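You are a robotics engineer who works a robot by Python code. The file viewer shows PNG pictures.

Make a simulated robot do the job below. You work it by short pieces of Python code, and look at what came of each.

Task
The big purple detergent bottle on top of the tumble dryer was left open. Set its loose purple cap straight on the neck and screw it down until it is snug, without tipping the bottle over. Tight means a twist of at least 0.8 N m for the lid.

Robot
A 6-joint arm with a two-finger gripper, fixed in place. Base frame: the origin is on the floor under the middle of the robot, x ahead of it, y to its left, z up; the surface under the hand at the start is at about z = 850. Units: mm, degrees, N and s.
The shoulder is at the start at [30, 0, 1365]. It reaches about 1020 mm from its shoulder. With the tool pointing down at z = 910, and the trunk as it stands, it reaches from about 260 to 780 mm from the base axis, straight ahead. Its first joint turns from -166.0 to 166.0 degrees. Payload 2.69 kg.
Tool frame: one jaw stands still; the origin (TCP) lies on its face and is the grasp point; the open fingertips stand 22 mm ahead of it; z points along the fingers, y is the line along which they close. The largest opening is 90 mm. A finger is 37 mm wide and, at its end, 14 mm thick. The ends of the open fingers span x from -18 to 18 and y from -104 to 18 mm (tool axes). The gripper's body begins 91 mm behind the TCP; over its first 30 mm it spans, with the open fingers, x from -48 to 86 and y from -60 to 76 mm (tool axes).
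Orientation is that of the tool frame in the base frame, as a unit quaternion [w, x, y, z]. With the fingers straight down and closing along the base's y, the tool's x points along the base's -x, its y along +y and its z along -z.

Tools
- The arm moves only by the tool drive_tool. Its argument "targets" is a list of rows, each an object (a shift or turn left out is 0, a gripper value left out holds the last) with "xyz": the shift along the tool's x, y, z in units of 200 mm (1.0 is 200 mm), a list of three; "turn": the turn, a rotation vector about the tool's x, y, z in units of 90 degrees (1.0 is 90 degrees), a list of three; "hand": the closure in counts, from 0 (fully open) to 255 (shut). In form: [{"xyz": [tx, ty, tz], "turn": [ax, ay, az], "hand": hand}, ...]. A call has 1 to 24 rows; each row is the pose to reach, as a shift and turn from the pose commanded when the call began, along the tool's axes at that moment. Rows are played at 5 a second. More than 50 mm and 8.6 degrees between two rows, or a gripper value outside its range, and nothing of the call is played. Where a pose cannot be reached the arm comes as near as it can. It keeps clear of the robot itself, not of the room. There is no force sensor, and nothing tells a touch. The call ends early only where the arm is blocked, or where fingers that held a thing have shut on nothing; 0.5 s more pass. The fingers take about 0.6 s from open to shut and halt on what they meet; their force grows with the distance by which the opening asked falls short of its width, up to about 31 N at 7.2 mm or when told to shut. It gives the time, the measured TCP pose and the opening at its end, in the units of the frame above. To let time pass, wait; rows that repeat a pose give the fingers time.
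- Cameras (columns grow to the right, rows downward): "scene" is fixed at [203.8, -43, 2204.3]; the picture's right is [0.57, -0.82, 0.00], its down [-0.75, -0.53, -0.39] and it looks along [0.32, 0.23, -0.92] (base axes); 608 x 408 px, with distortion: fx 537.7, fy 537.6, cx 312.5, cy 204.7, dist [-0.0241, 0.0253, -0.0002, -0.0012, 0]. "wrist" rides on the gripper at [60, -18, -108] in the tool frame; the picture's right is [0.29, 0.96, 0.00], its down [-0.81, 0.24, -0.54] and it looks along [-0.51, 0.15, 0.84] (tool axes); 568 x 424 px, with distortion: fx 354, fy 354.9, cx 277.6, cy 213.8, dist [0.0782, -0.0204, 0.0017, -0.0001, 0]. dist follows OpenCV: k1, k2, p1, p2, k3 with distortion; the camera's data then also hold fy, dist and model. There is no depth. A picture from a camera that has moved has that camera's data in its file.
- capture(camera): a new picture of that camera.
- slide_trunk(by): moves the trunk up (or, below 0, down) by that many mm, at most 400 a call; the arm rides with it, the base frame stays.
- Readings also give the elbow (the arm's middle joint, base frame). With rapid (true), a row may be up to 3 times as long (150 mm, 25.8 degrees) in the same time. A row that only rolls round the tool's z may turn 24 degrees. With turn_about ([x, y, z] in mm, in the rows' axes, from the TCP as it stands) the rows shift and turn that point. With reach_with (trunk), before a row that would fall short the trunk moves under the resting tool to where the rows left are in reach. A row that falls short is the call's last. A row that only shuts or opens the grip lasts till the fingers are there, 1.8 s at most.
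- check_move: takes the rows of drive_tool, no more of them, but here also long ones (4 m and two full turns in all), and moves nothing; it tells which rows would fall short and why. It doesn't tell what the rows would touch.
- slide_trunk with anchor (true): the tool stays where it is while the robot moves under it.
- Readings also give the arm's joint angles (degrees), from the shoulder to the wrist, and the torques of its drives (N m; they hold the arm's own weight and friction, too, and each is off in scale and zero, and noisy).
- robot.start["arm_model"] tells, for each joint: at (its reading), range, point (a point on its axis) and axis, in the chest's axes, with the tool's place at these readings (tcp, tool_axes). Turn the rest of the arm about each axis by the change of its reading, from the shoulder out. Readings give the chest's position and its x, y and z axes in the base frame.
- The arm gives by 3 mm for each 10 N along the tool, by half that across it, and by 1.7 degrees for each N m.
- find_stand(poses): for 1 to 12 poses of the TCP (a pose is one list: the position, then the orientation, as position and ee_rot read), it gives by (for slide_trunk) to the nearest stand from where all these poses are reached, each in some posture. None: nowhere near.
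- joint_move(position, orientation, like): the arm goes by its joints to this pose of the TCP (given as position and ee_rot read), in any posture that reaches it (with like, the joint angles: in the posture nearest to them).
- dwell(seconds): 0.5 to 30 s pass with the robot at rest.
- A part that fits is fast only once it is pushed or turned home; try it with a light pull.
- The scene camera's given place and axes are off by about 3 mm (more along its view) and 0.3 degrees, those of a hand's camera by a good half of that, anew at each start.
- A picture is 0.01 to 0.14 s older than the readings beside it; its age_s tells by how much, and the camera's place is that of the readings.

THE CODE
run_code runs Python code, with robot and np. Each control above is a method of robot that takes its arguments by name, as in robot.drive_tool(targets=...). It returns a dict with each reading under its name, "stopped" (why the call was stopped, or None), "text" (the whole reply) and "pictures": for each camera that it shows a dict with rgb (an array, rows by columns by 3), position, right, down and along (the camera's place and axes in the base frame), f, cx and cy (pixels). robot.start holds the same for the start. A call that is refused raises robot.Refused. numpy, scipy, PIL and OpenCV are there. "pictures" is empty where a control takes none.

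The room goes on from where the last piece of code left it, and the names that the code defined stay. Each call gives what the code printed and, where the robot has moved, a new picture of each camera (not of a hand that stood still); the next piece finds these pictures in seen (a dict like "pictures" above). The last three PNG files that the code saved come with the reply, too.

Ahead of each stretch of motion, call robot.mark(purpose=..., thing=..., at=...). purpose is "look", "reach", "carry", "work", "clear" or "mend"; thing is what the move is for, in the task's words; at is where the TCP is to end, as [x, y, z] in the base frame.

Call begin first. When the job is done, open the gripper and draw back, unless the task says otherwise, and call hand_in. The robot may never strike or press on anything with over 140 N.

Request:
begin()

```text
The code runs in /workdir/runs/start0.
time: 0.0
position: [523.1, 87.4, 1341.6]
ee_rot: [-0.001, 0.001, 1.0, 0.001]
grip_width: 90.1
joint angles: [-10.1, 16.9, 0.0, 104.2, 0.0, 58.8, 10.1]
joint torques: [0.92, -19.63, -1.96, -8.64, -0.08, -0.11, 0.02]
elbow: [184.7, 28.2, 1742.2]
trunk travel left (down, up): [-434.0, 106.0]
chest position: [3.2, -0.4, 1366.0]
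chest axes: [[1.0, -0.0002, -0.0026], [0.0002, 1.0, -0.0004], [0.0026, 0.0004, 1.0]]
at 0 s; pictures: scene, wrist
```

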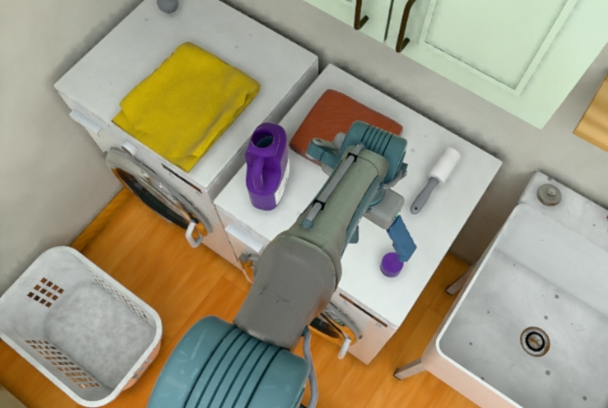

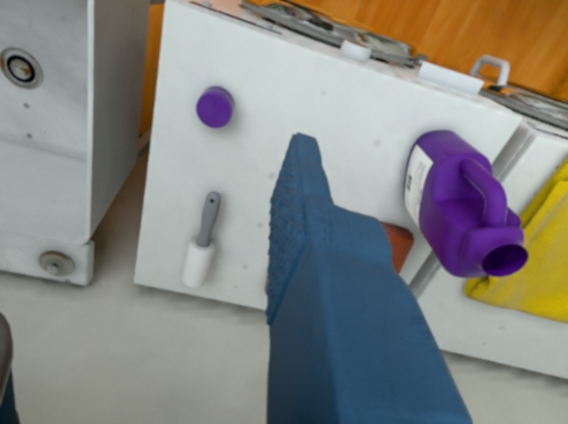

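```python
import numpy as np, cv2
from PIL import Image
s=robot.start
for k,v in s.items():
    if k not in('pictures',): print(k,v)
for c,p in s['pictures'].items():
    print(c,{k:v for k,v in p.items() if k!='rgb'})
def crop(p,x0,y0,x1,y1,k,name):
    im=Image.fromarray(p['rgb'] if isinstance(p,dict) else p).crop((x0,y0,x1,y1)).resize(((x1-x0)*k,(y1-y0)*k),Image.BICUBIC); im.save(name)
crop(s['pictures']['scene'],220,110,320,220,9,'a.png')
crop(s['pictures']['wrist'],390,115,550,295,6,'b.png')
crop(s['pictures']['scene'],350,200,440,300,9,'c.png')
```

```text
stopped None
text time: 0.0
position: [523.1, 87.4, 1341.6]
ee_rot: [-0.001, 0.001, 1.0, 0.001]
grip_width: 90.1
joint angles: [-10.1, 16.9, 0.0, 104.2, 0.0, 58.8, 10.1]
joint torques: [0.92, -19.63, -1.96, -8.64, -0.08, -0.11, 0.02]
elbow: [184.7, 28.2, 1742.2]
trunk travel left (down, up): [-434.0, 106.0]
chest position: [3.2, -0.4, 1366.0]
chest axes: [[1.0, -0.0002, -0.0026], [0.0002, 1.0, -0.0004], [0.0026, 0.0004, 1.0]]
time 0.0
position [523.1, 87.4, 1341.6]
ee_rot [-0.001, 0.001, 1.0, 0.001]
grip_width 90.1
joint angles [-10.1, 16.9, 0.0, 104.2, 0.0, 58.8, 10.1]
joint torques [0.92, -19.63, -1.96, -8.64, -0.08, -0.11, 0.02]
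elbow [184.7, 28.2, 1742.2]
trunk travel left (down, up) [-434.0, 106.0]
chest position [3.2, -0.4, 1366.0]
chest axes [[1.0, -0.0002, -0.0026], [0.0002, 1.0, -0.0004], [0.0026, 0.0004, 1.0]]
arm_model {'at': [-10.07, 16.94, 0.0, 104.21, -0.03, 58.75, 10.1], 'range': [[-164.0, 164.0], [-84.0, 118.0], [0.0, 0.0], [2.0, 147.0], [-164.0, 164.0], [-115.0, 115.0], [-172.0, 172.0]], 'point': [[26.8, -0.4, -172.4], [26.4, -0.5, 0.7], [61.0, 5.7, 117.2], [179.0, 26.6, 377.6], [300.1, 48.2, 349.8], [515.0, 86.3, 218.7], [515.3, 86.4, 148.7]], 'axis': [[0.0026, 0.0004, -1.0], [-0.1749, 0.9846, -0.0001], [0.0, 0.0, 0.0], [-0.1749, 0.9846, -0.0001], [0.844, 0.1499, -0.515], [-0.1752, 0.9845, -0.0005], [0.0044, 0.0003, -1.0]], 'slides': [False, False, False, False, False, False, False], 'tcp': [516.0, 86.4, -19.3], 'tool_axes': [[-1.0, 0.0001, -0.0044], [0.0001, 1.0, 0.0003], [0.0044, 0.0003, -1.0]]}
scene {'position': array([ 203.8,  -43. , 2204.3]), 'right': array([ 0.5749, -0.8182,  0.    ]), 'down': array([-0.7527, -0.5289, -0.3921]), 'along': array([ 0.3208,  0.2254, -0.9199]), 'f': 537.7, 'cx': 312.5, 'cy': 204.7, 'fy': 537.6, 'dist': array([-0.0241,  0.0253, -0.0002, -0.0012,  0.    ]), 'model': 'radial', 'age_s': 0.038}
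wrist {'position': array([ 462.2,   68.1, 1449. ]), 'right': array([-2.866e-01,  9.580e-01,  2.000e-04]), 'down': array([0.8094, 0.2421, 0.535 ]), 'along': array([ 0.5125,  0.1535, -0.8448]), 'f': 354.0, 'cx': 277.6, 'cy': 213.8, 'fy': 354.9, 'dist': array([ 0.0782, -0.0204,  0.0017, -0.0001,  0.    ]), 'model': 'radial', 'age_s': 0.053}
at 0 s; pictures: a.png, b.png, c.png
```

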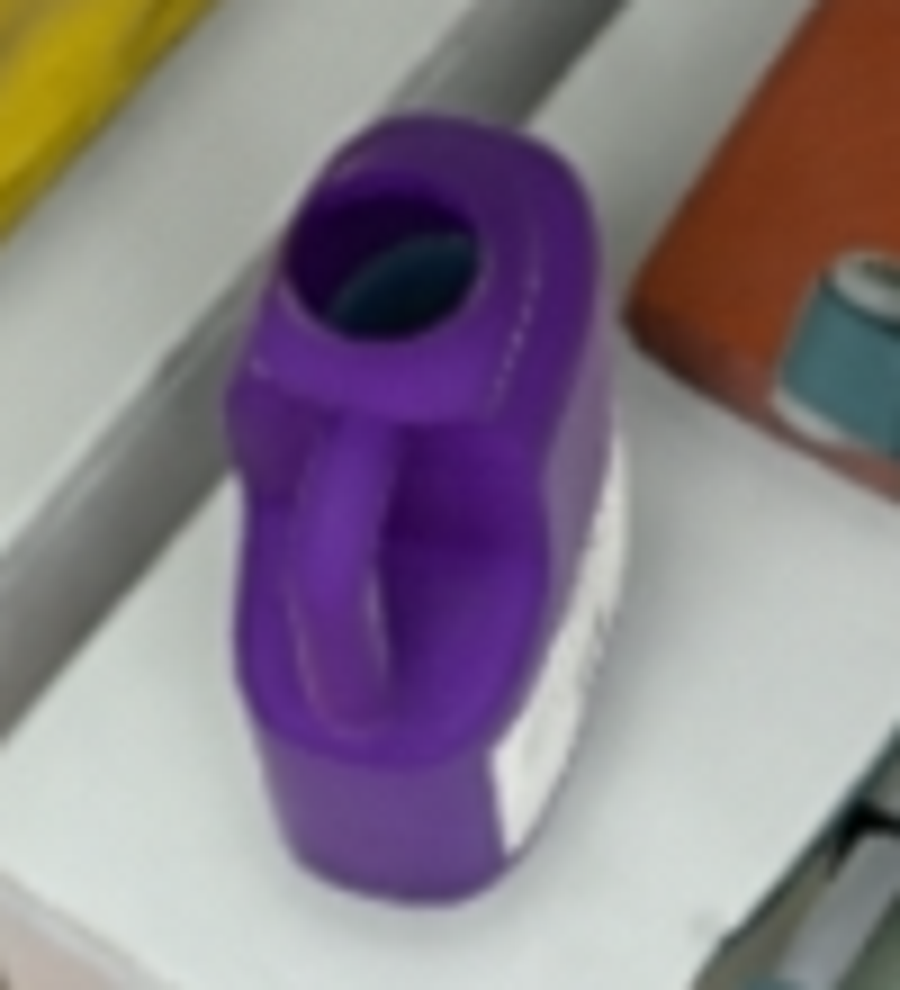

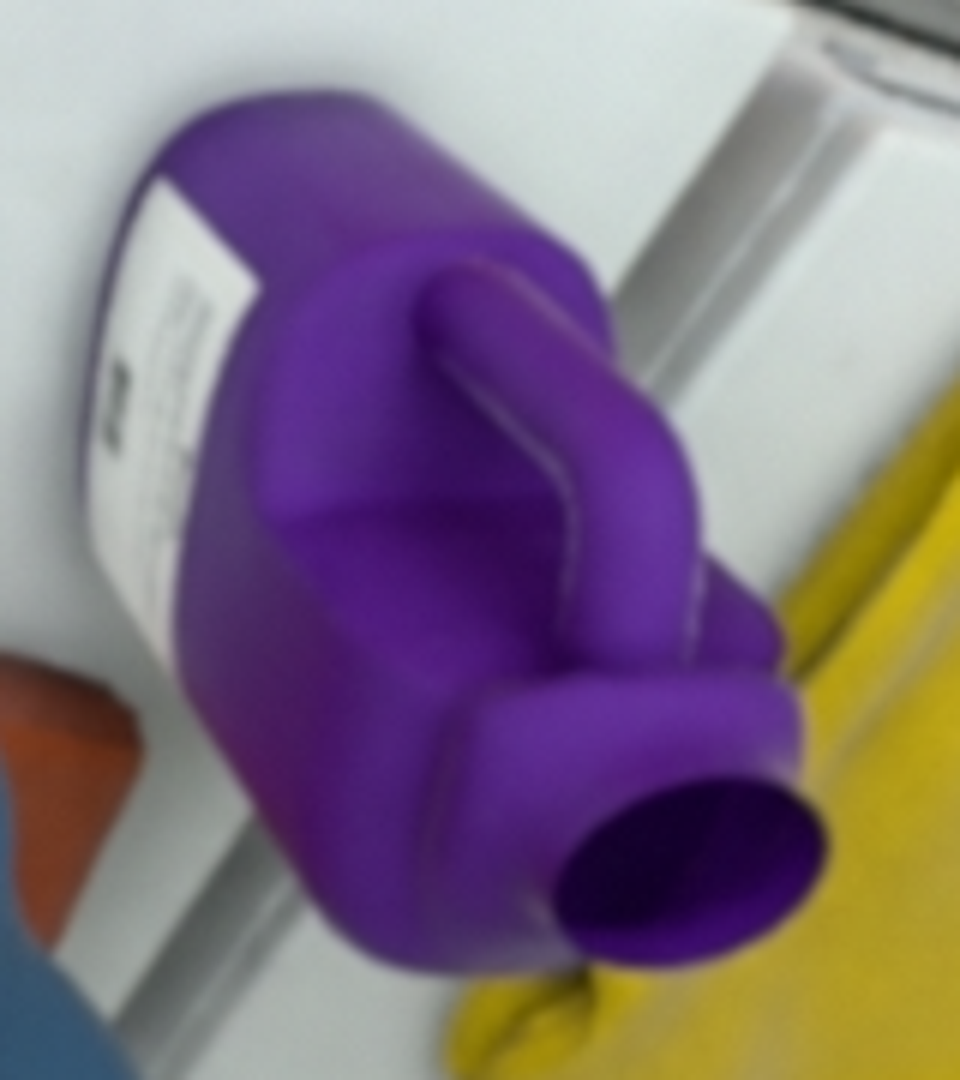

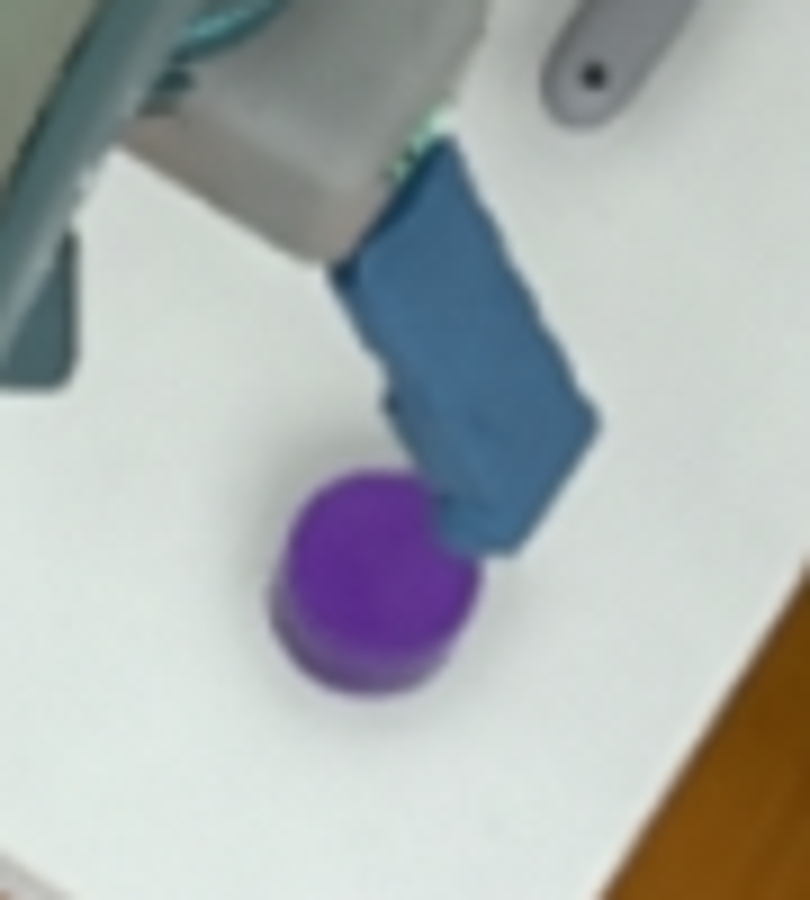

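```python
from scipy.spatial.transform import Rotation as Rot
from scipy.optimize import least_squares
def K(p): return np.array([[p['f'],0,p['cx']],[0,p['fy'],p['cy']],[0,0,1.]])
def Rm(p):
    R=np.array([p['right'],p['down'],p['along']],float); u,_,vt=np.linalg.svd(R); return u@vt
def ray(p,uv):
    n=cv2.undistortPoints(np.array([[uv]],float),K(p),np.array(p['dist'],float))[0,0]
    d=Rm(p).T@np.array([n[0],n[1],1.]); return np.array(p['position'],float),d/np.linalg.norm(d)
def proj(p,X):
    X=np.atleast_2d(X).astype(float); c=(X-np.array(p['position']))@Rm(p).T
    return cv2.projectPoints(c,np.zeros(3),np.zeros(3),K(p),np.array(p['dist'],float))[0][:,0]
def atz(p,uv,z):
    o,d=ray(p,uv); return o+d*(z-o[2])/d[2]
def tri(*obs):
    A=np.zeros((3,3));b=np.zeros(3);rs=[ray(p,uv) for p,uv in obs]
    for o,d in rs:
        M=np.eye(3)-np.outer(d,d);A+=M;b+=M@o
    X=np.linalg.solve(A,b)
    return X,[round(float(np.linalg.norm(np.cross(X-o,d))),1) for o,d in rs]
S0=s['pictures']['scene'];W0=s['pictures']['wrist']
np.set_printoptions(precision=2,suppress=True)
print('neck',tri((S0,(220+383/9-.5,110+258/9-.5)),(W0,(390+692/6-.5,115+870/6-.5))))
print('cap',tri((S0,(350+382/9-.5,200+560/9-.5)),(W0,(213,109))))
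print('corner',tri((S0,(502,162)),(W0,(134,282))))
print('corner',tri((S0,(397,326)),(W0,(165,0))))
print('corner',tri((S0,(214,201)),(W0,(522,117))))
crop(W0,180,70,250,140,12,'a.png')
crop(S0,150,30,520,380,3,'b.png')
crop(W0,0,0,568,424,2,'c.png')
```

```text
neck (array([ 662.19,  426.14, 1092.58]), [0.9, 0.9])
cap (array([633.28,  20.92, 931.31]), [1.9, 1.9])
corner (array([1093.57,  -78.35,  848.57]), [2.2, 2.2])
corner (array([524.68, -74.25, 867.01]), [1.2, 1.2])
corner (array([530.06, 519.65, 839.97]), [2.1, 2.1])
at 0 s; pictures: a.png, b.png, c.png
```

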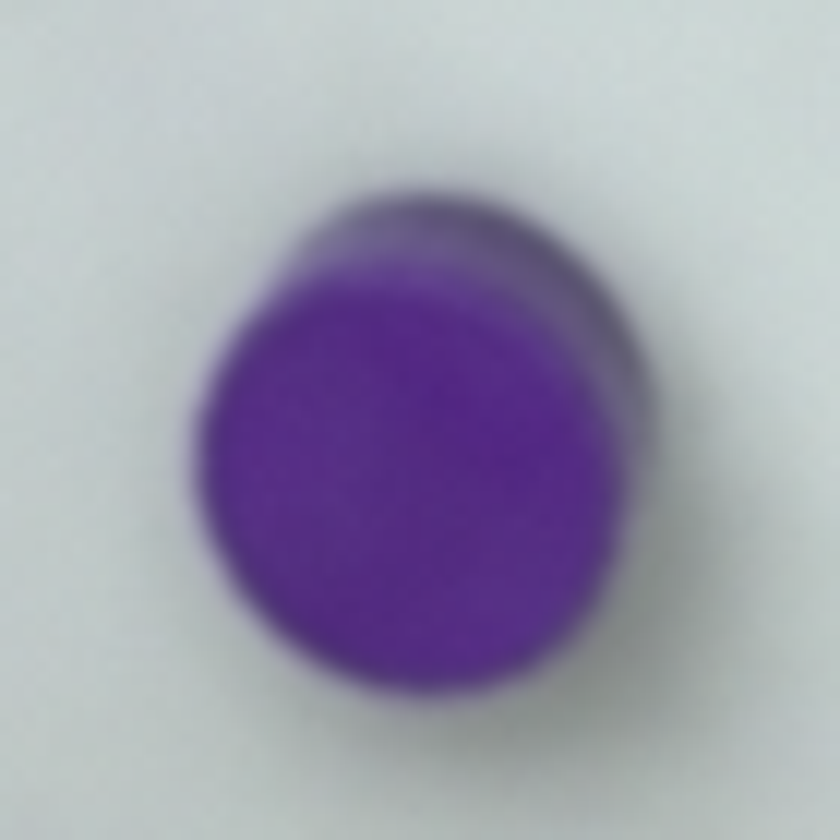

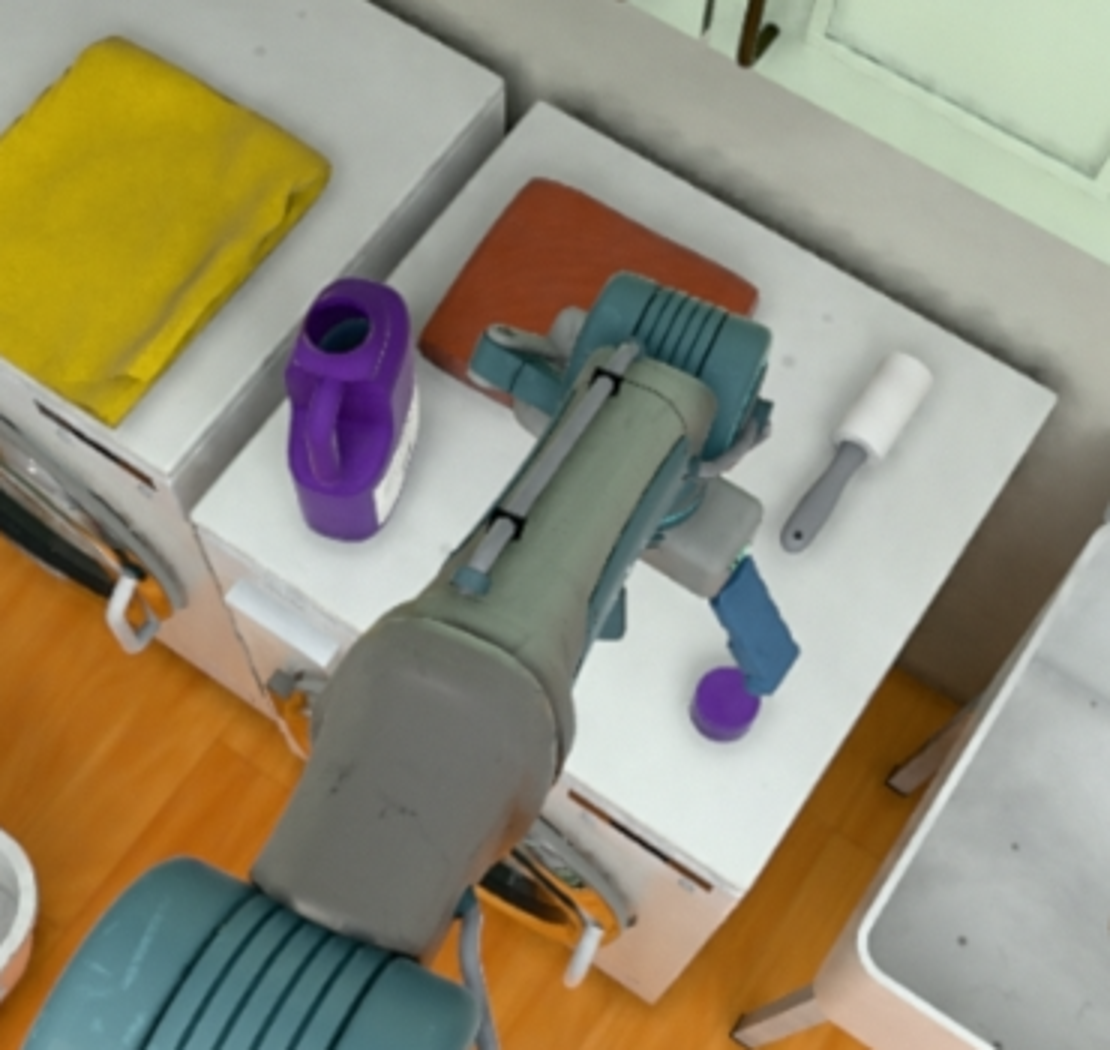

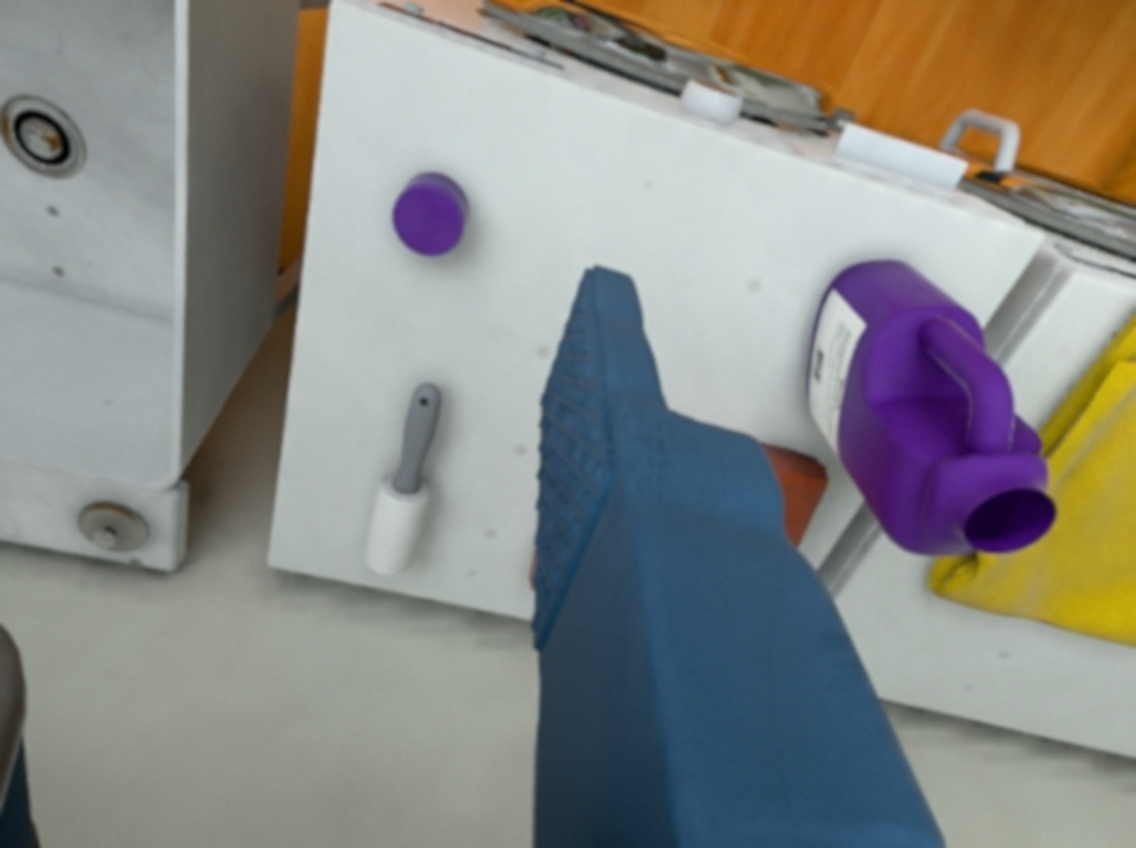

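```python
def atx(p,uv,x):
    o,d=ray(p,uv); return o+d*(x-o[0])/d[0]
for uv,x in [((350+445/9,200+545/9),505),((350+515/9,200+552/9),505),((350+600/9,200+425/9),541),((350+335/9,200+270/9),505),((350+445/9,200+135/9),541)]:
    print(uv,atx(S0,uv,x))
from scipy.ndimage import map_coordinates, gaussian_filter
def purple(rgb):
    a=rgb.astype(float); return a
def edge_pts(p,c,rmin,rmax,n=72,ch=1):
    g=p['rgb'][:,:,ch].astype(float); out=[]
    for t in np.linspace(0,2*np.pi,n,endpoint=False):
        r=np.arange(rmin,rmax,.1); u=c[0]+r*np.cos(t); v=c[1]+r*np.sin(t)
        pr=map_coordinates(g,[v,u],order=3,mode='nearest'); d=np.gradient(gaussian_filter(pr,4)); i=np.argmax(d)
        out.append((u[i],v[i]))
    return np.array(out)
def circ(c,r,z,n=90):
    t=np.linspace(0,2*np.pi,n,endpoint=False); return np.c_[c[0]+r*np.cos(t),c[1]+r*np.sin(t),np.full(n,z)]
def sil_res(p,pts,X):
    h=cv2.convexHull(proj(p,X).astype(np.float32),returnPoints=False)[:,0]
    P=proj(p,X)[h]; Q=np.roll(P,-1,0); e=Q-P; nrm=np.c_[e[:,1],-e[:,0]]/np.linalg.norm(e,axis=1)[:,None]
    if ((P.mean(0)-P)*nrm).sum(1).mean()>0: nrm=-nrm
    return ((pts[:,None,:]-P[None])*nrm[None]).sum(2).max(1)
ew=edge_pts(W0,(215,107),12,28); es=edge_pts(S0,(391.3,264.3),7,16)
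es=np.array([q for q in es if not (q[0]>394 and q[1]<263)])
for z0 in (845,850,855):
  for name,obs in (('w',[(W0,ew)]),('s',[(S0,es)]),('both',[(W0,ew),(S0,es)])):
    f=lambda v:np.concatenate([sil_res(p,e,np.r_[circ(v,v[2],z0),circ(v,v[2],z0+v[3])]) for p,e in obs])
    r=least_squares(f,[650,20,27,30]); print(z0,name,r.x,np.std(r.fun))
```

```text
(399.44444444444446, 260.55555555555554) [ 505.     -9.01 1342.09]
(407.22222222222223, 261.3333333333333) [ 505.    -20.84 1359.8 ]
(416.6666666666667, 247.22222222222223) [ 541.    -20.64 1344.02]
(387.22222222222223, 230.0) [ 505.     28.46 1430.64]
(399.44444444444446, 215.0) [ 541.     26.9  1421.38]
845 w [646.93  18.26  27.05  44.34] 0.4949679206684293
845 s [649.72  21.8   27.46  42.7 ] 0.20833107041118076
845 both [646.37  19.31  26.57  49.22] 0.8087269620707284
850 w [645.4   18.68  26.82  43.97] 0.4949679206232477
850 s [648.08  21.56  27.36  42.54] 0.2083310704035014
850 both [645.06  19.52  26.5   47.64] 0.72522005093959
855 w [643.87  19.09  26.6   43.61] 0.494967920794201
855 s [646.44  21.33  27.26  42.39] 0.20833107041597246
855 both [643.77  19.72  26.43  45.98] 0.649066253636127
at 0 s; pictures: none, as the robot has not moved
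```

```python
for x in (750,800,850):
    print(x,[atx(S0,uv,x) for uv in [(541,128),(385,43),(400,50)]])
print('wall/floor',atz(S0,(455,256),0))
# neck rim (inner edge), hand-picked points
pw=np.array([(555,895),(570,858),(610,820),(670,790),(740,777),(790,788),(820,820),(826,855),(805,905),(755,945),(680,966),(610,957),(570,930)])/6+[390-.5,115-.5]
ps=np.array([(288,268),(300,222),(335,190),(390,173),(440,185),(470,215),(480,255),(465,300),(425,332),(375,342),(330,330),(300,303)])/9+[220-.5,110-.5]
f=lambda v:np.concatenate([sil_res(p,e,circ(v,v[3],v[2])) for p,e in [(W0,pw),(S0,ps)]])
r=least_squares(f,[662,426,1092,24]);print('neck',r.x,np.std(r.fun))
def Rpsi(psi):
    a=np.radians(psi); y=np.array([np.cos(a),np.sin(a),0]); z=np.array([0,0,-1.]); return np.c_[np.cross(y,z),y,z]
def q_of(R): q=Rot.from_matrix(R).as_quat(); return [float(q[3]),float(q[0]),float(q[1]),float(q[2])]
def R_of(q): return Rot.from_quat([q[1],q[2],q[3],q[0]]).as_matrix()
N=r.x[:3].copy()
for psi in range(0,360,20):
    R=Rpsi(psi); P=N+R[:,1]*27+[0,0,20]
    o=robot.find_stand(poses=[[float(a) for a in P]+q_of(R)]); print(psi,np.hypot(P[0]-30,P[1]).round(),o['text'][:200])
```

```text
750 [array([ 750.  ,  -82.18, 1504.69]), array([ 750.  ,  196.39, 1504.3 ]), array([ 750.  ,  168.26, 1506.84])]
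800 [array([ 800.  ,  -85.77, 1440.64]), array([ 800.  ,  218.31, 1440.22]), array([ 800. ,  187.6, 1443. ])]
850 [array([ 850.  ,  -89.36, 1376.6 ]), array([ 850.  ,  240.22, 1376.14]), array([ 850.  ,  206.94, 1379.15])]
wall/floor [1128.38 -141.16    0.  ]
neck [ 661.95  425.39 1094.1    25.57] 0.39446378331866194
0 784.0 by: None
20 788.0 by: None
40 789.0 by: None
60 786.0 by: None
80 781.0 by: None
100 773.0 by: None
120 764.0 by: None
140 755.0 by: None
160 746.0 by: None
180 740.0 by: 0.0
200 736.0 by: 0.0
220 735.0 by: 0.0
240 738.0 by: 0.0
260 743.0 by: 0.0
280 751.0 by: None
300 760.0 by: None
320 770.0 by: None
340 778.0 by: None
at 0 s; pictures: scene, wrist
```

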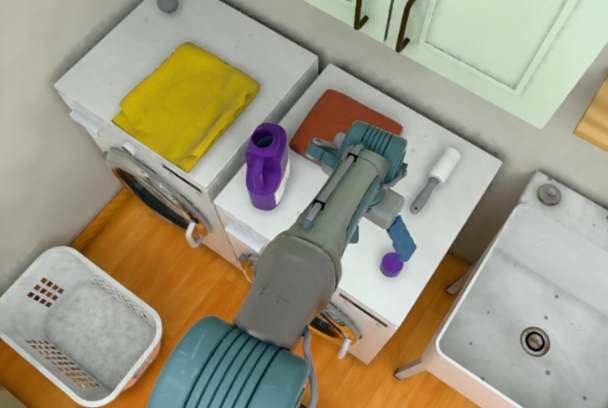

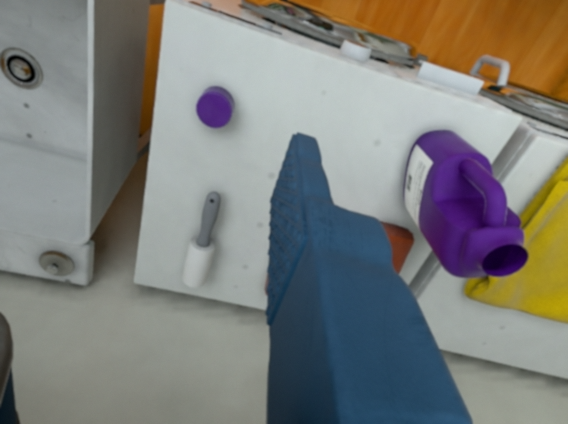

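```python
cmdP=np.array(s['position']); cmdR=R_of(s['ee_rot'])
def row(P,R,hand=None,P0=None,R0=None):
    P0=cmdP if P0 is None else P0; R0=cmdR if R0 is None else R0
    d={'xyz':[float(a) for a in R0.T@(np.array(P)-P0)/200],'turn':[float(a) for a in Rot.from_matrix(R0.T@R).as_rotvec()/(np.pi/2)]}
    if hand is not None: d['hand']=int(hand)
    return d
rows=[row(N+Rpsi(psi)[:,1]*27+[0,0,20],Rpsi(psi)) for psi in [214]+list(range(200,50,-15))]
print(robot.check_move(targets=rows)['text'])
rows=[row(N+Rpsi(psi)[:,1]*27+[0,0,20],Rpsi(psi)) for psi in [214,230,245,260,269]]
for psi in (280,290,295):
    q=row(N+Rpsi(psi)[:,1]*27+[0,0,20],Rpsi(psi)); q['turn']=[0,0,-(psi-90)/90]; rows.append(q)
print(robot.check_move(targets=rows)['text'])
```

```text
every row is in reach
every row is in reach
at 0 s; pictures: scene, wrist
```

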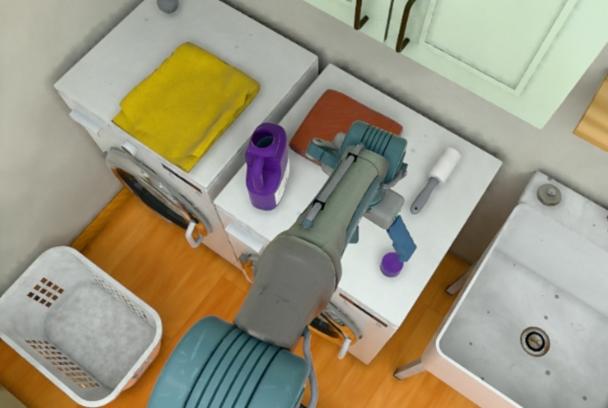

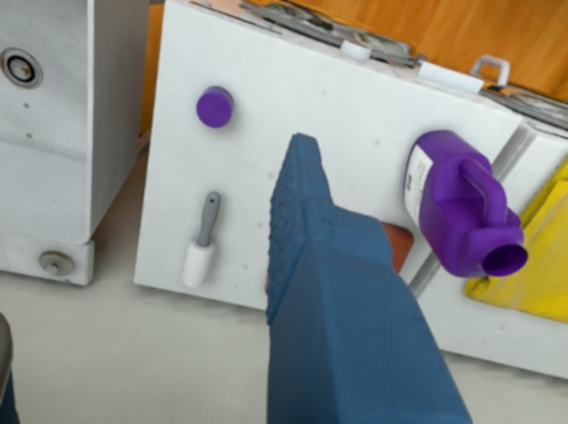

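```python
cmdP=np.array(s['position']); cmdR=Rpsi(90); log=[]
def play(poses,**kw):
    global cmdP,cmdR,last
    rows=[row(*p) for p in poses]
    o=robot.drive_tool(targets=rows,**kw)
    cmdP=np.array(poses[-1][0],float); cmdR=poses[-1][1]; last=o; log.append((cmdP.copy(),cmdR.copy(),o))
    print(o['text'])
    print('stopped',o['stopped'],'dP',np.array(o['position'])-cmdP,'dR',np.degrees(Rot.from_matrix(R_of(o['ee_rot'])@cmdR.T).as_rotvec()))
    return o
def ease(n,a=.3):
    t=(np.arange(n)+.5)/n; v=np.minimum(1,np.minimum(t,1-t)/a); return np.cumsum(v)/v.sum()
C=np.array([646,19.5,850.])
P1=C+[-35,0,95]; P0=cmdP.copy(); Pc=P1+[0,0,170]
poses=[((1-u)**2*P0+2*u*(1-u)*Pc+u*u*P1,Rpsi(90+90*u),45*u) for u in ease(16,.28)]
robot.mark(purpose='reach',thing='purple cap',at=[618,19.5,876])
o=play(poses)
```

```text
time: 4.3
position: [610.0, 18.3, 946.0]
ee_rot: [0.001, -0.706, 0.708, 0.0]
grip_width: 74.6
joint angles: [-1.9, 63.7, 0.0, 91.4, 0.1, 24.6, -88.1]
joint torques: [1.25, -30.23, -2.16, -4.55, -0.06, -0.15, 0.0]
elbow: [411.5, 12.6, 1508.3]
joints allow a turn about the tool's z of: [260.0, -80.0]
trunk travel left (down, up): [-434.0, 106.0]
chest position: [5.7, 1.4, 1364.2]
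chest axes: [[1.0, 0.0, -0.0039], [0.0, 1.0, -0.0001], [0.0039, 0.0001, 1.0]]
stopped None dP [-1.  -1.2  1. ] dR [ 0.08 -0.08 -0.16]
at 4 s; pictures: scene, wrist
```

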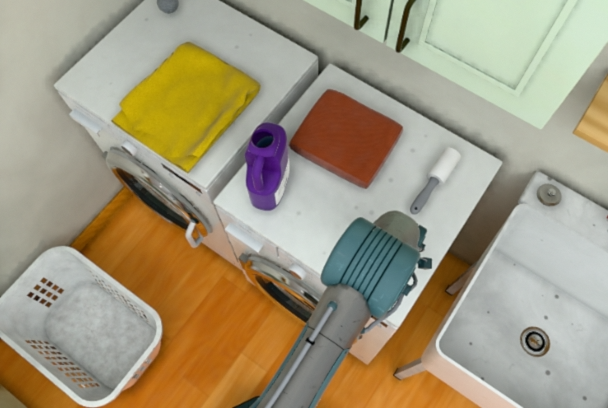

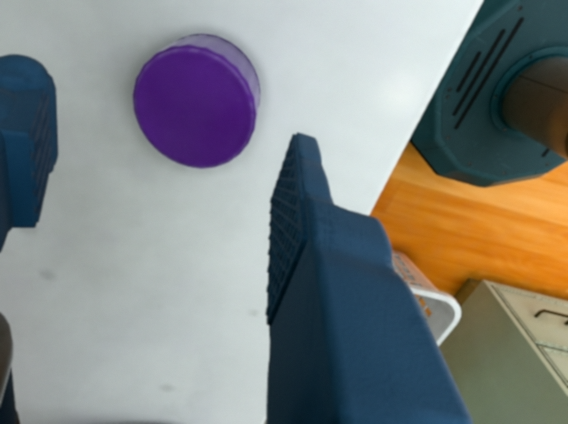

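```python
W1=seen['wrist'];S1=seen['scene']
e1=edge_pts(W1,(197,101),52,75,n=120)
def overlay(p,Xs,box,k,name,pts=None):
    x0,y0,x1,y1=box
    im=np.array(Image.fromarray(p['rgb']).crop(box).resize(((x1-x0)*k,(y1-y0)*k),Image.BICUBIC))
    for X,col in Xs:
        for u in proj(p,X): cv2.circle(im,(int(round((u[0]+.5-x0)*k)),int(round((u[1]+.5-y0)*k))),1,col,-1)
    if pts is not None:
        for u in pts: cv2.circle(im,(int(round((u[0]+.5-x0)*k)),int(round((u[1]+.5-y0)*k))),2,(255,0,0),-1)
    Image.fromarray(im).save(name)
for name,obs in (('w1',[(W1,e1)]),):
    f=lambda v:np.concatenate([sil_res(p,e,np.r_[circ(v,v[2],850),circ(v,v[2],850+v[3])]) for p,e in obs])
    r=least_squares(f,[650,20,27,40],loss='soft_l1',f_scale=.3); print(name,r.x,np.std(r.fun))
for name,obs in (('w0w1',[(W0,ew),(W1,e1)]),('all',[(W0,ew),(W1,e1),(S0,es)])):
    f=lambda v:np.concatenate([sil_res(p,e,np.r_[circ(v,v[2],v[4]),circ(v,v[2],v[4]+v[3])]) for p,e in obs])
    r=least_squares(f,[650,20,27,40,850],loss='soft_l1',f_scale=.3); print(name,r.x,np.std(r.fun))
v=r.x
overlay(W1,[(circ(v,v[2],v[4]),(0,255,0)),(circ(v,v[2],v[4]+v[3]),(255,255,0))],(115,15,285,185),6,'a.png',e1)
g=(255*(W1['rgb']/255.)**.6).astype(np.uint8)
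crop(g,0,0,400,424,3,'b.png')
```

```text
w1 [650.43  15.78  26.97  42.84] 2.715349100729587
w0w1 [651.55  18.67  28.28  46.21 838.55] 2.308285385006787
all [651.71  19.08  28.51  45.41 838.12] 2.091025577250833
at 4 s; pictures: a.png, b.png
```

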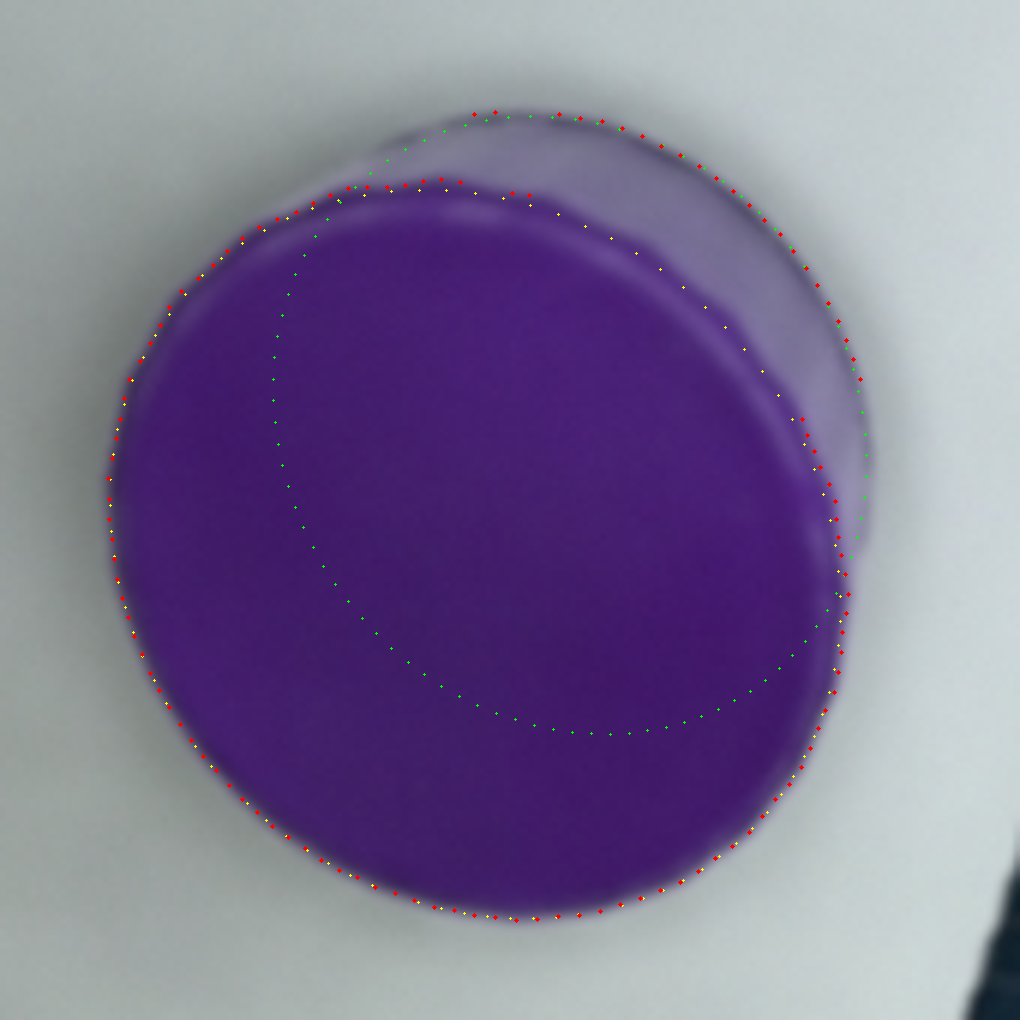

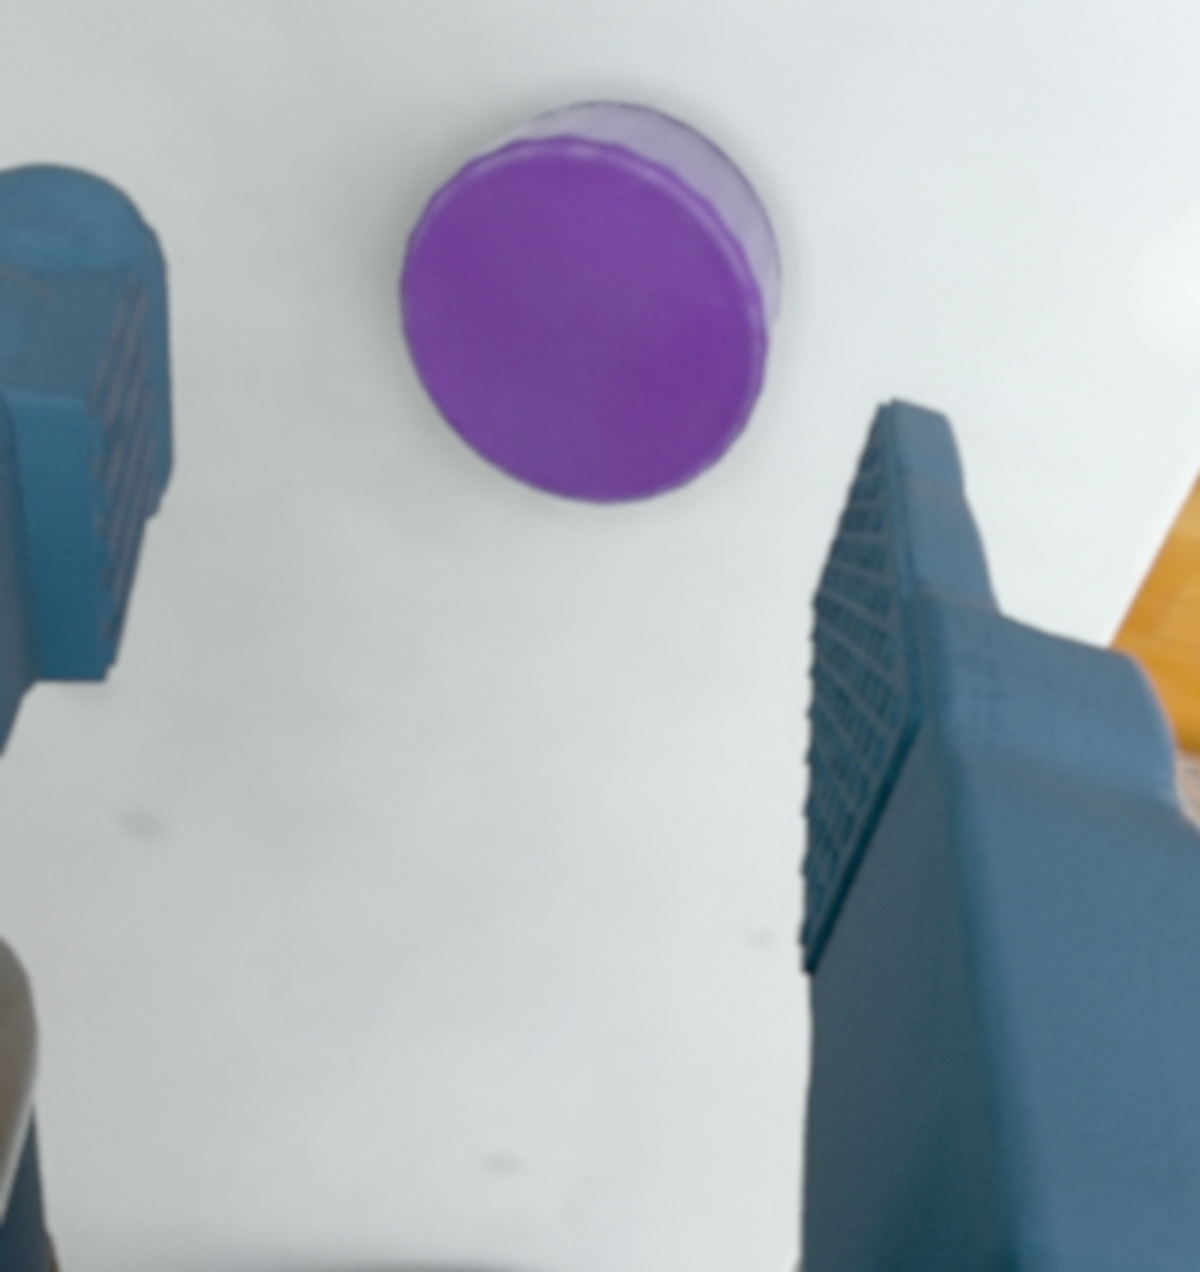

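```python
def toolcam(p,o):
    R=R_of(o['ee_rot']);P=np.array(o['position']); q=dict(p)
    q['position']=R.T@(p['position']-P)
    for k in('right','down','along'): q[k]=R.T@p[k]
    return q
T1=toolcam(W1,last); print({k:T1[k] for k in('position','right','down','along')})
def aty(p,uv,y):
    o,d=ray(p,uv); return o+d*(y-o[1])/d[1]
for uv in [(806,970),(915,722),(890,402),(880,407),(812,600)]:
    uv=np.array(uv)/3-.5; print('fixed',uv,aty(T1,uv,0),atx(T1,uv,18))
for uv in [(105,680),(35,680),(90,400),(5,392),(140,270),(165,265),(172,470),(150,520),(50,165)]:
    uv=np.array(uv)/3-.5; print('mov',uv,atx(T1,uv,18),atx(T1,uv,0),atx(T1,uv,-18))
for uv in [(47,274),(253.5,312),(166,387.3)]:
    X=atz(W1,uv,850);print(X,proj(W0,X),proj(S1,X))
def enh(p,lo,hi):
    g=p['rgb'].astype(float).mean(2); g=gaussian_filter(g,.7)-gaussian_filter(g,6); return np.clip(128+g*12,0,255).astype(np.uint8)
crop(enh(W0,0,0),140,0,440,310,3,'a.png'); crop(enh(S1,0,0),220,60,510,330,4,'b.png'); crop(enh(W1,0,0),0,200,300,424,3,'c.png')
```

```text
{'position': array([  59.3 ,  -18.22, -107.86]), 'right': array([0.29, 0.96, 0.  ]), 'down': array([-0.81,  0.24, -0.54]), 'along': array([-0.51,  0.15,  0.84])}
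fixed [268.17 322.83] [ -9.63   0.   -46.57] [ 18.    -7.3  -71.14]
fixed [304.5  240.17] [ 18.25   0.   -47.87] [ 18.     0.11 -47.5 ]
fixed [296.17 133.5 ] [20.72  0.   10.34] [18.    1.28 18.66]
fixed [292.83 135.17] [17.74  0.   16.59] [18.   -0.12 15.8 ]
fixed [270.17 199.5 ] [-12.24   0.    19.61] [ 18.    -7.7  -34.27]
mov [ 34.5  226.17] [ 18.   -45.1  -61.18] [  0.   -56.81 -40.83] [-18.   -68.53 -20.49]
mov [ 11.17 226.17] [ 18.   -47.68 -62.24] [  0.   -60.52 -42.36] [-18.   -73.36 -22.48]
mov [ 29.5  132.83] [ 18.   -61.12 -32.67] [  0.   -79.82   0.11] [-18.   -98.51  32.88]
mov [  1.17 130.17] [ 18.   -65.27 -34.64] [  0.   -85.78  -2.73] [ -18.   -106.28   29.19]
mov [46.17 89.5 ] [ 18.   -70.76  -7.  ] [ -0.   -93.65  36.95] [ -18.   -116.55   80.91]
mov [54.5  87.83] [ 18.   -70.09  -4.19] [  0.   -92.69  41.  ] [ -18.   -115.3    86.18]
mov [ 56.83 156.17] [ 18.   -52.65 -39.23] [  0.   -67.66  -9.31] [-18.   -82.67  20.6 ]
mov [ 49.5  172.83] [ 18.   -50.74 -45.78] [  0.   -64.91 -18.72] [-18.   -79.08   8.34]
mov [16.17 54.5 ] [ 18.   -88.93  12.92] [   0.   -119.75   65.57] [ -18.   -150.57  118.21]
[739.97 182.16 850.  ] [[293.31 177.53]] [[357.88 207.75]]
[583.21 179.81 850.  ] [[321.65  94.33]] [[326.07 253.06]]
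[637.72 301.03 850.  ] [[375.14 144.79]] [[300.72 212.95]]
at 4 s; pictures: a.png, b.png, c.png
```

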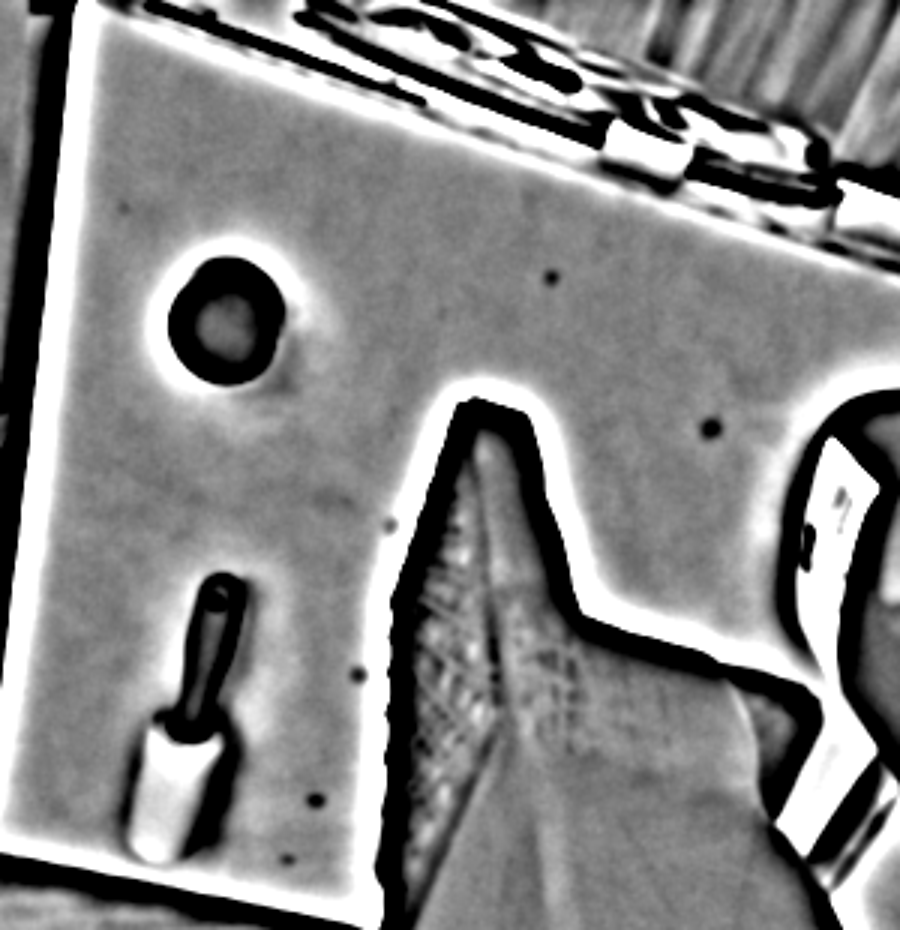

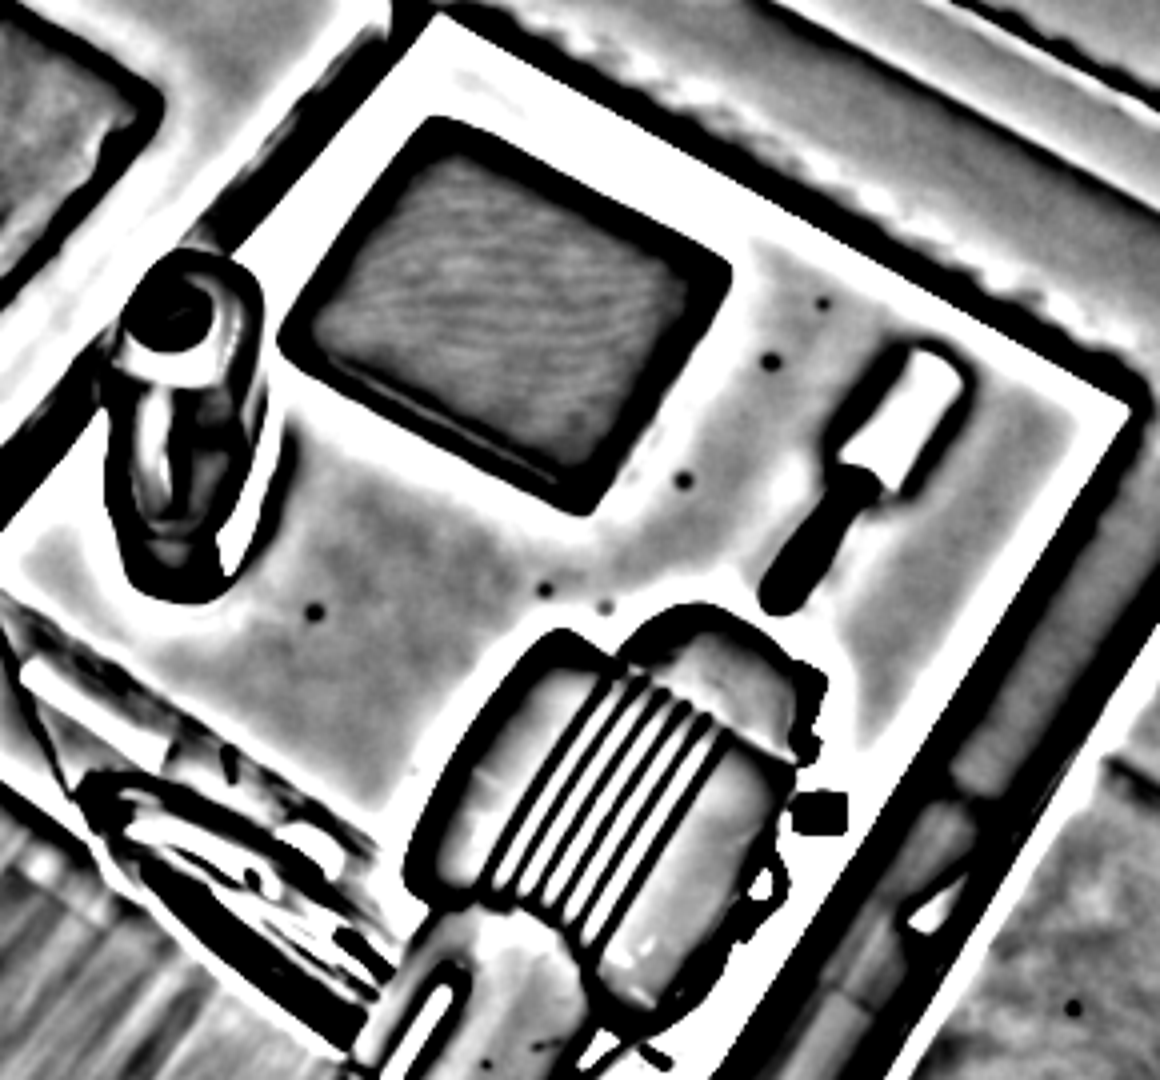

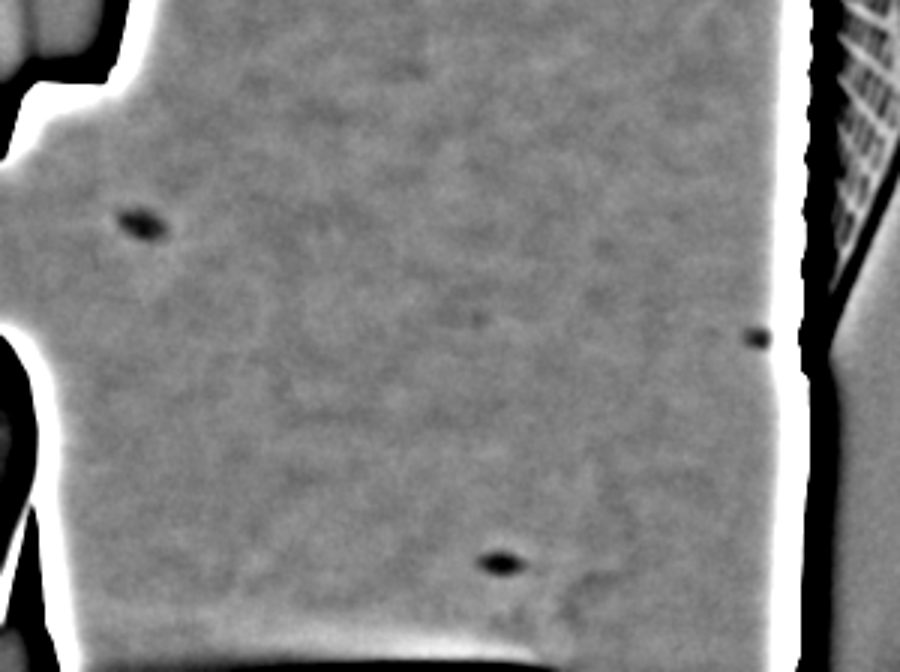

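```python
def speck(p,uv,w=3):
    g=p['rgb'].astype(float).mean(2); g=gaussian_filter(g,1.0)
    xs=np.arange(-w/2,w/2,.05); U,V=np.meshgrid(uv[0]+xs,uv[1]+xs); z=map_coordinates(g,[V,U],order=3); i=np.unravel_index(z.argmin(),z.shape); return np.array([U[i],V[i]])
w0=lambda x,y:speck(W0,(140+x/3-.5,y/3-.5)); s1=lambda x,y:speck(S1,(220+x/4-.5,60+y/4-.5)); w1=lambda x,y:speck(W1,(x/3-.5,200+y/3-.5))
specks=[[('s',S1,s1(315,612)),('w',W0,w0(711,428)),('w',W1,w1(501,563))],
[('s',S1,s1(545,590)),('w',W1,w1(142,225))],
[('w',W0,w0(551,277)),('w',W1,w1(759,338))],
[('s',S1,s1(605,607)),('w',W0,w0(391,525))],
[('s',S1,s1(684,481)),('w',W0,w0(359,675))],
[('s',S1,s1(771,362)),('w',W0,w0(316,800))],
[('s',S1,s1(823,304)),('w',W0,w0(288,859))]]
def adj(p,d):
    R=Rm(p); q=dict(p); q['position']=np.array(p['position'])+R.T@d[:3]; R2=Rot.from_rotvec(np.radians(d[3:6])).as_matrix()@R
    q['right'],q['down'],q['along']=R2; return q
rr=sil_res(W1,e1,np.r_[circ(v,v[2],v[4]),circ(v,v[2],v[4]+v[3])]); e1g=e1[np.abs(rr)<1.0]
def res(x,full=False):
    D={'s':x[:6],'w':x[6:12]}; zt=x[12]; cap=x[13:17]; nk=x[17:21]; out=[]
    out+=[D['s']/np.array([2,2,3.5,.2,.2,.2]),D['w']/np.array([1.1,1.1,2,.12,.12,.12]),[(zt-850)/4]]
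    for i,sp in enumerate(specks):
        X=np.r_[x[21+2*i:23+2*i],zt]
        for c,p,uv in sp: out.append((proj(adj(p,D[c]),X)[0]-uv)/(.25 if c=='s' else .6))
    X=np.r_[circ(cap,cap[2],zt),circ(cap,cap[2],zt+cap[3])]
    for c,p,e,sg in [('w',W0,ew,2.),('w',W1,e1g,2.5),('s',S0,es,1.5)]: out.append(sil_res(adj(p,D[c]),e,X)/sg)
    for c,p,e,sg in [('w',W0,pw,1.2),('s',S0,ps,.8)]: out.append(sil_res(adj(p,D[c]),e,circ(nk,nk[3],nk[2]))/sg)
    return out if full else np.concatenate(out)
x0=np.r_[np.zeros(12),850,648,18,27,43,662,425,1094,25,np.concatenate([atz(sp[0][1],sp[0][2],850)[:2] for sp in specks])]
B=least_squares(res,x0,diff_step=None,x_scale=1.,jac='3-point'); sd=np.sqrt(np.diag(np.linalg.inv(B.jac.T@B.jac)))
print(B.x[:21]);print(sd[:21]);print([np.round(np.sqrt(np.mean(np.square(a))),2) for a in res(B.x,True)])
```

```text
[   0.06    0.2     1.99    0.04   -0.13   -0.01    0.07    1.39    2.14
    0.11   -0.01    0.03  850.1   649.76   18.97   27.52   39.38  660.43
  418.87 1100.97   25.12]
[1.81 1.83 2.98 0.08 0.08 0.13 0.73 0.88 1.34 0.09 0.09 0.11 1.82 0.53
 0.57 0.34 1.42 1.56 2.28 3.04 0.38]
[np.float64(0.37), np.float64(0.78), np.float64(0.02), np.float64(0.49), np.float64(0.57), np.float64(0.14), np.float64(0.7), np.float64(0.53), np.float64(0.12), np.float64(0.09), np.float64(0.13), np.float64(0.22), np.float64(0.16), np.float64(0.29), np.float64(0.27), np.float64(0.5), np.float64(0.15), np.float64(0.28), np.float64(0.32), np.float64(0.15), np.float64(0.17), np.float64(0.37), np.float64(0.22)]
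at 4 s; pictures: none, as the robot has not moved
```

```python
P0=cmdP.copy(); G=np.array([622.3,20.1,875.])
poses=[]
for u in ease(6,.4):
    P=P0+(G-P0)*u; P[0]=P0[0]+(G[0]-P0[0])*(0.7*min(1,u*1.8)+0.3*u**6); poses.append((P,Rpsi(180),45))
poses.append((G,Rpsi(180),45)); poses.append((G,Rpsi(180),255))
o=play(poses)
```

```text
time: 6.9
position: [621.0, 19.3, 876.0]
ee_rot: [-0.001, -0.707, 0.707, 0.001]
grip_width: 58.8
joint angles: [-1.9, 73.4, 0.0, 82.8, 0.0, 23.8, -88.0]
joint torques: [0.71, -31.59, -2.27, -3.97, -0.14, -0.22, 0.11]
elbow: [429.0, 13.8, 1444.2]
joints allow a turn about the tool's z of: [260.0, -80.0]
trunk travel left (down, up): [-434.0, 106.0]
chest position: [5.9, 1.4, 1364.2]
chest axes: [[1.0, 0.0, -0.004], [0.0, 1.0, -0.0001], [0.004, 0.0001, 1.0]]
stopped None dP [-1.3 -0.8  1. ] dR [0.   0.16 0.  ]
at 7 s; pictures: scene, wrist
```

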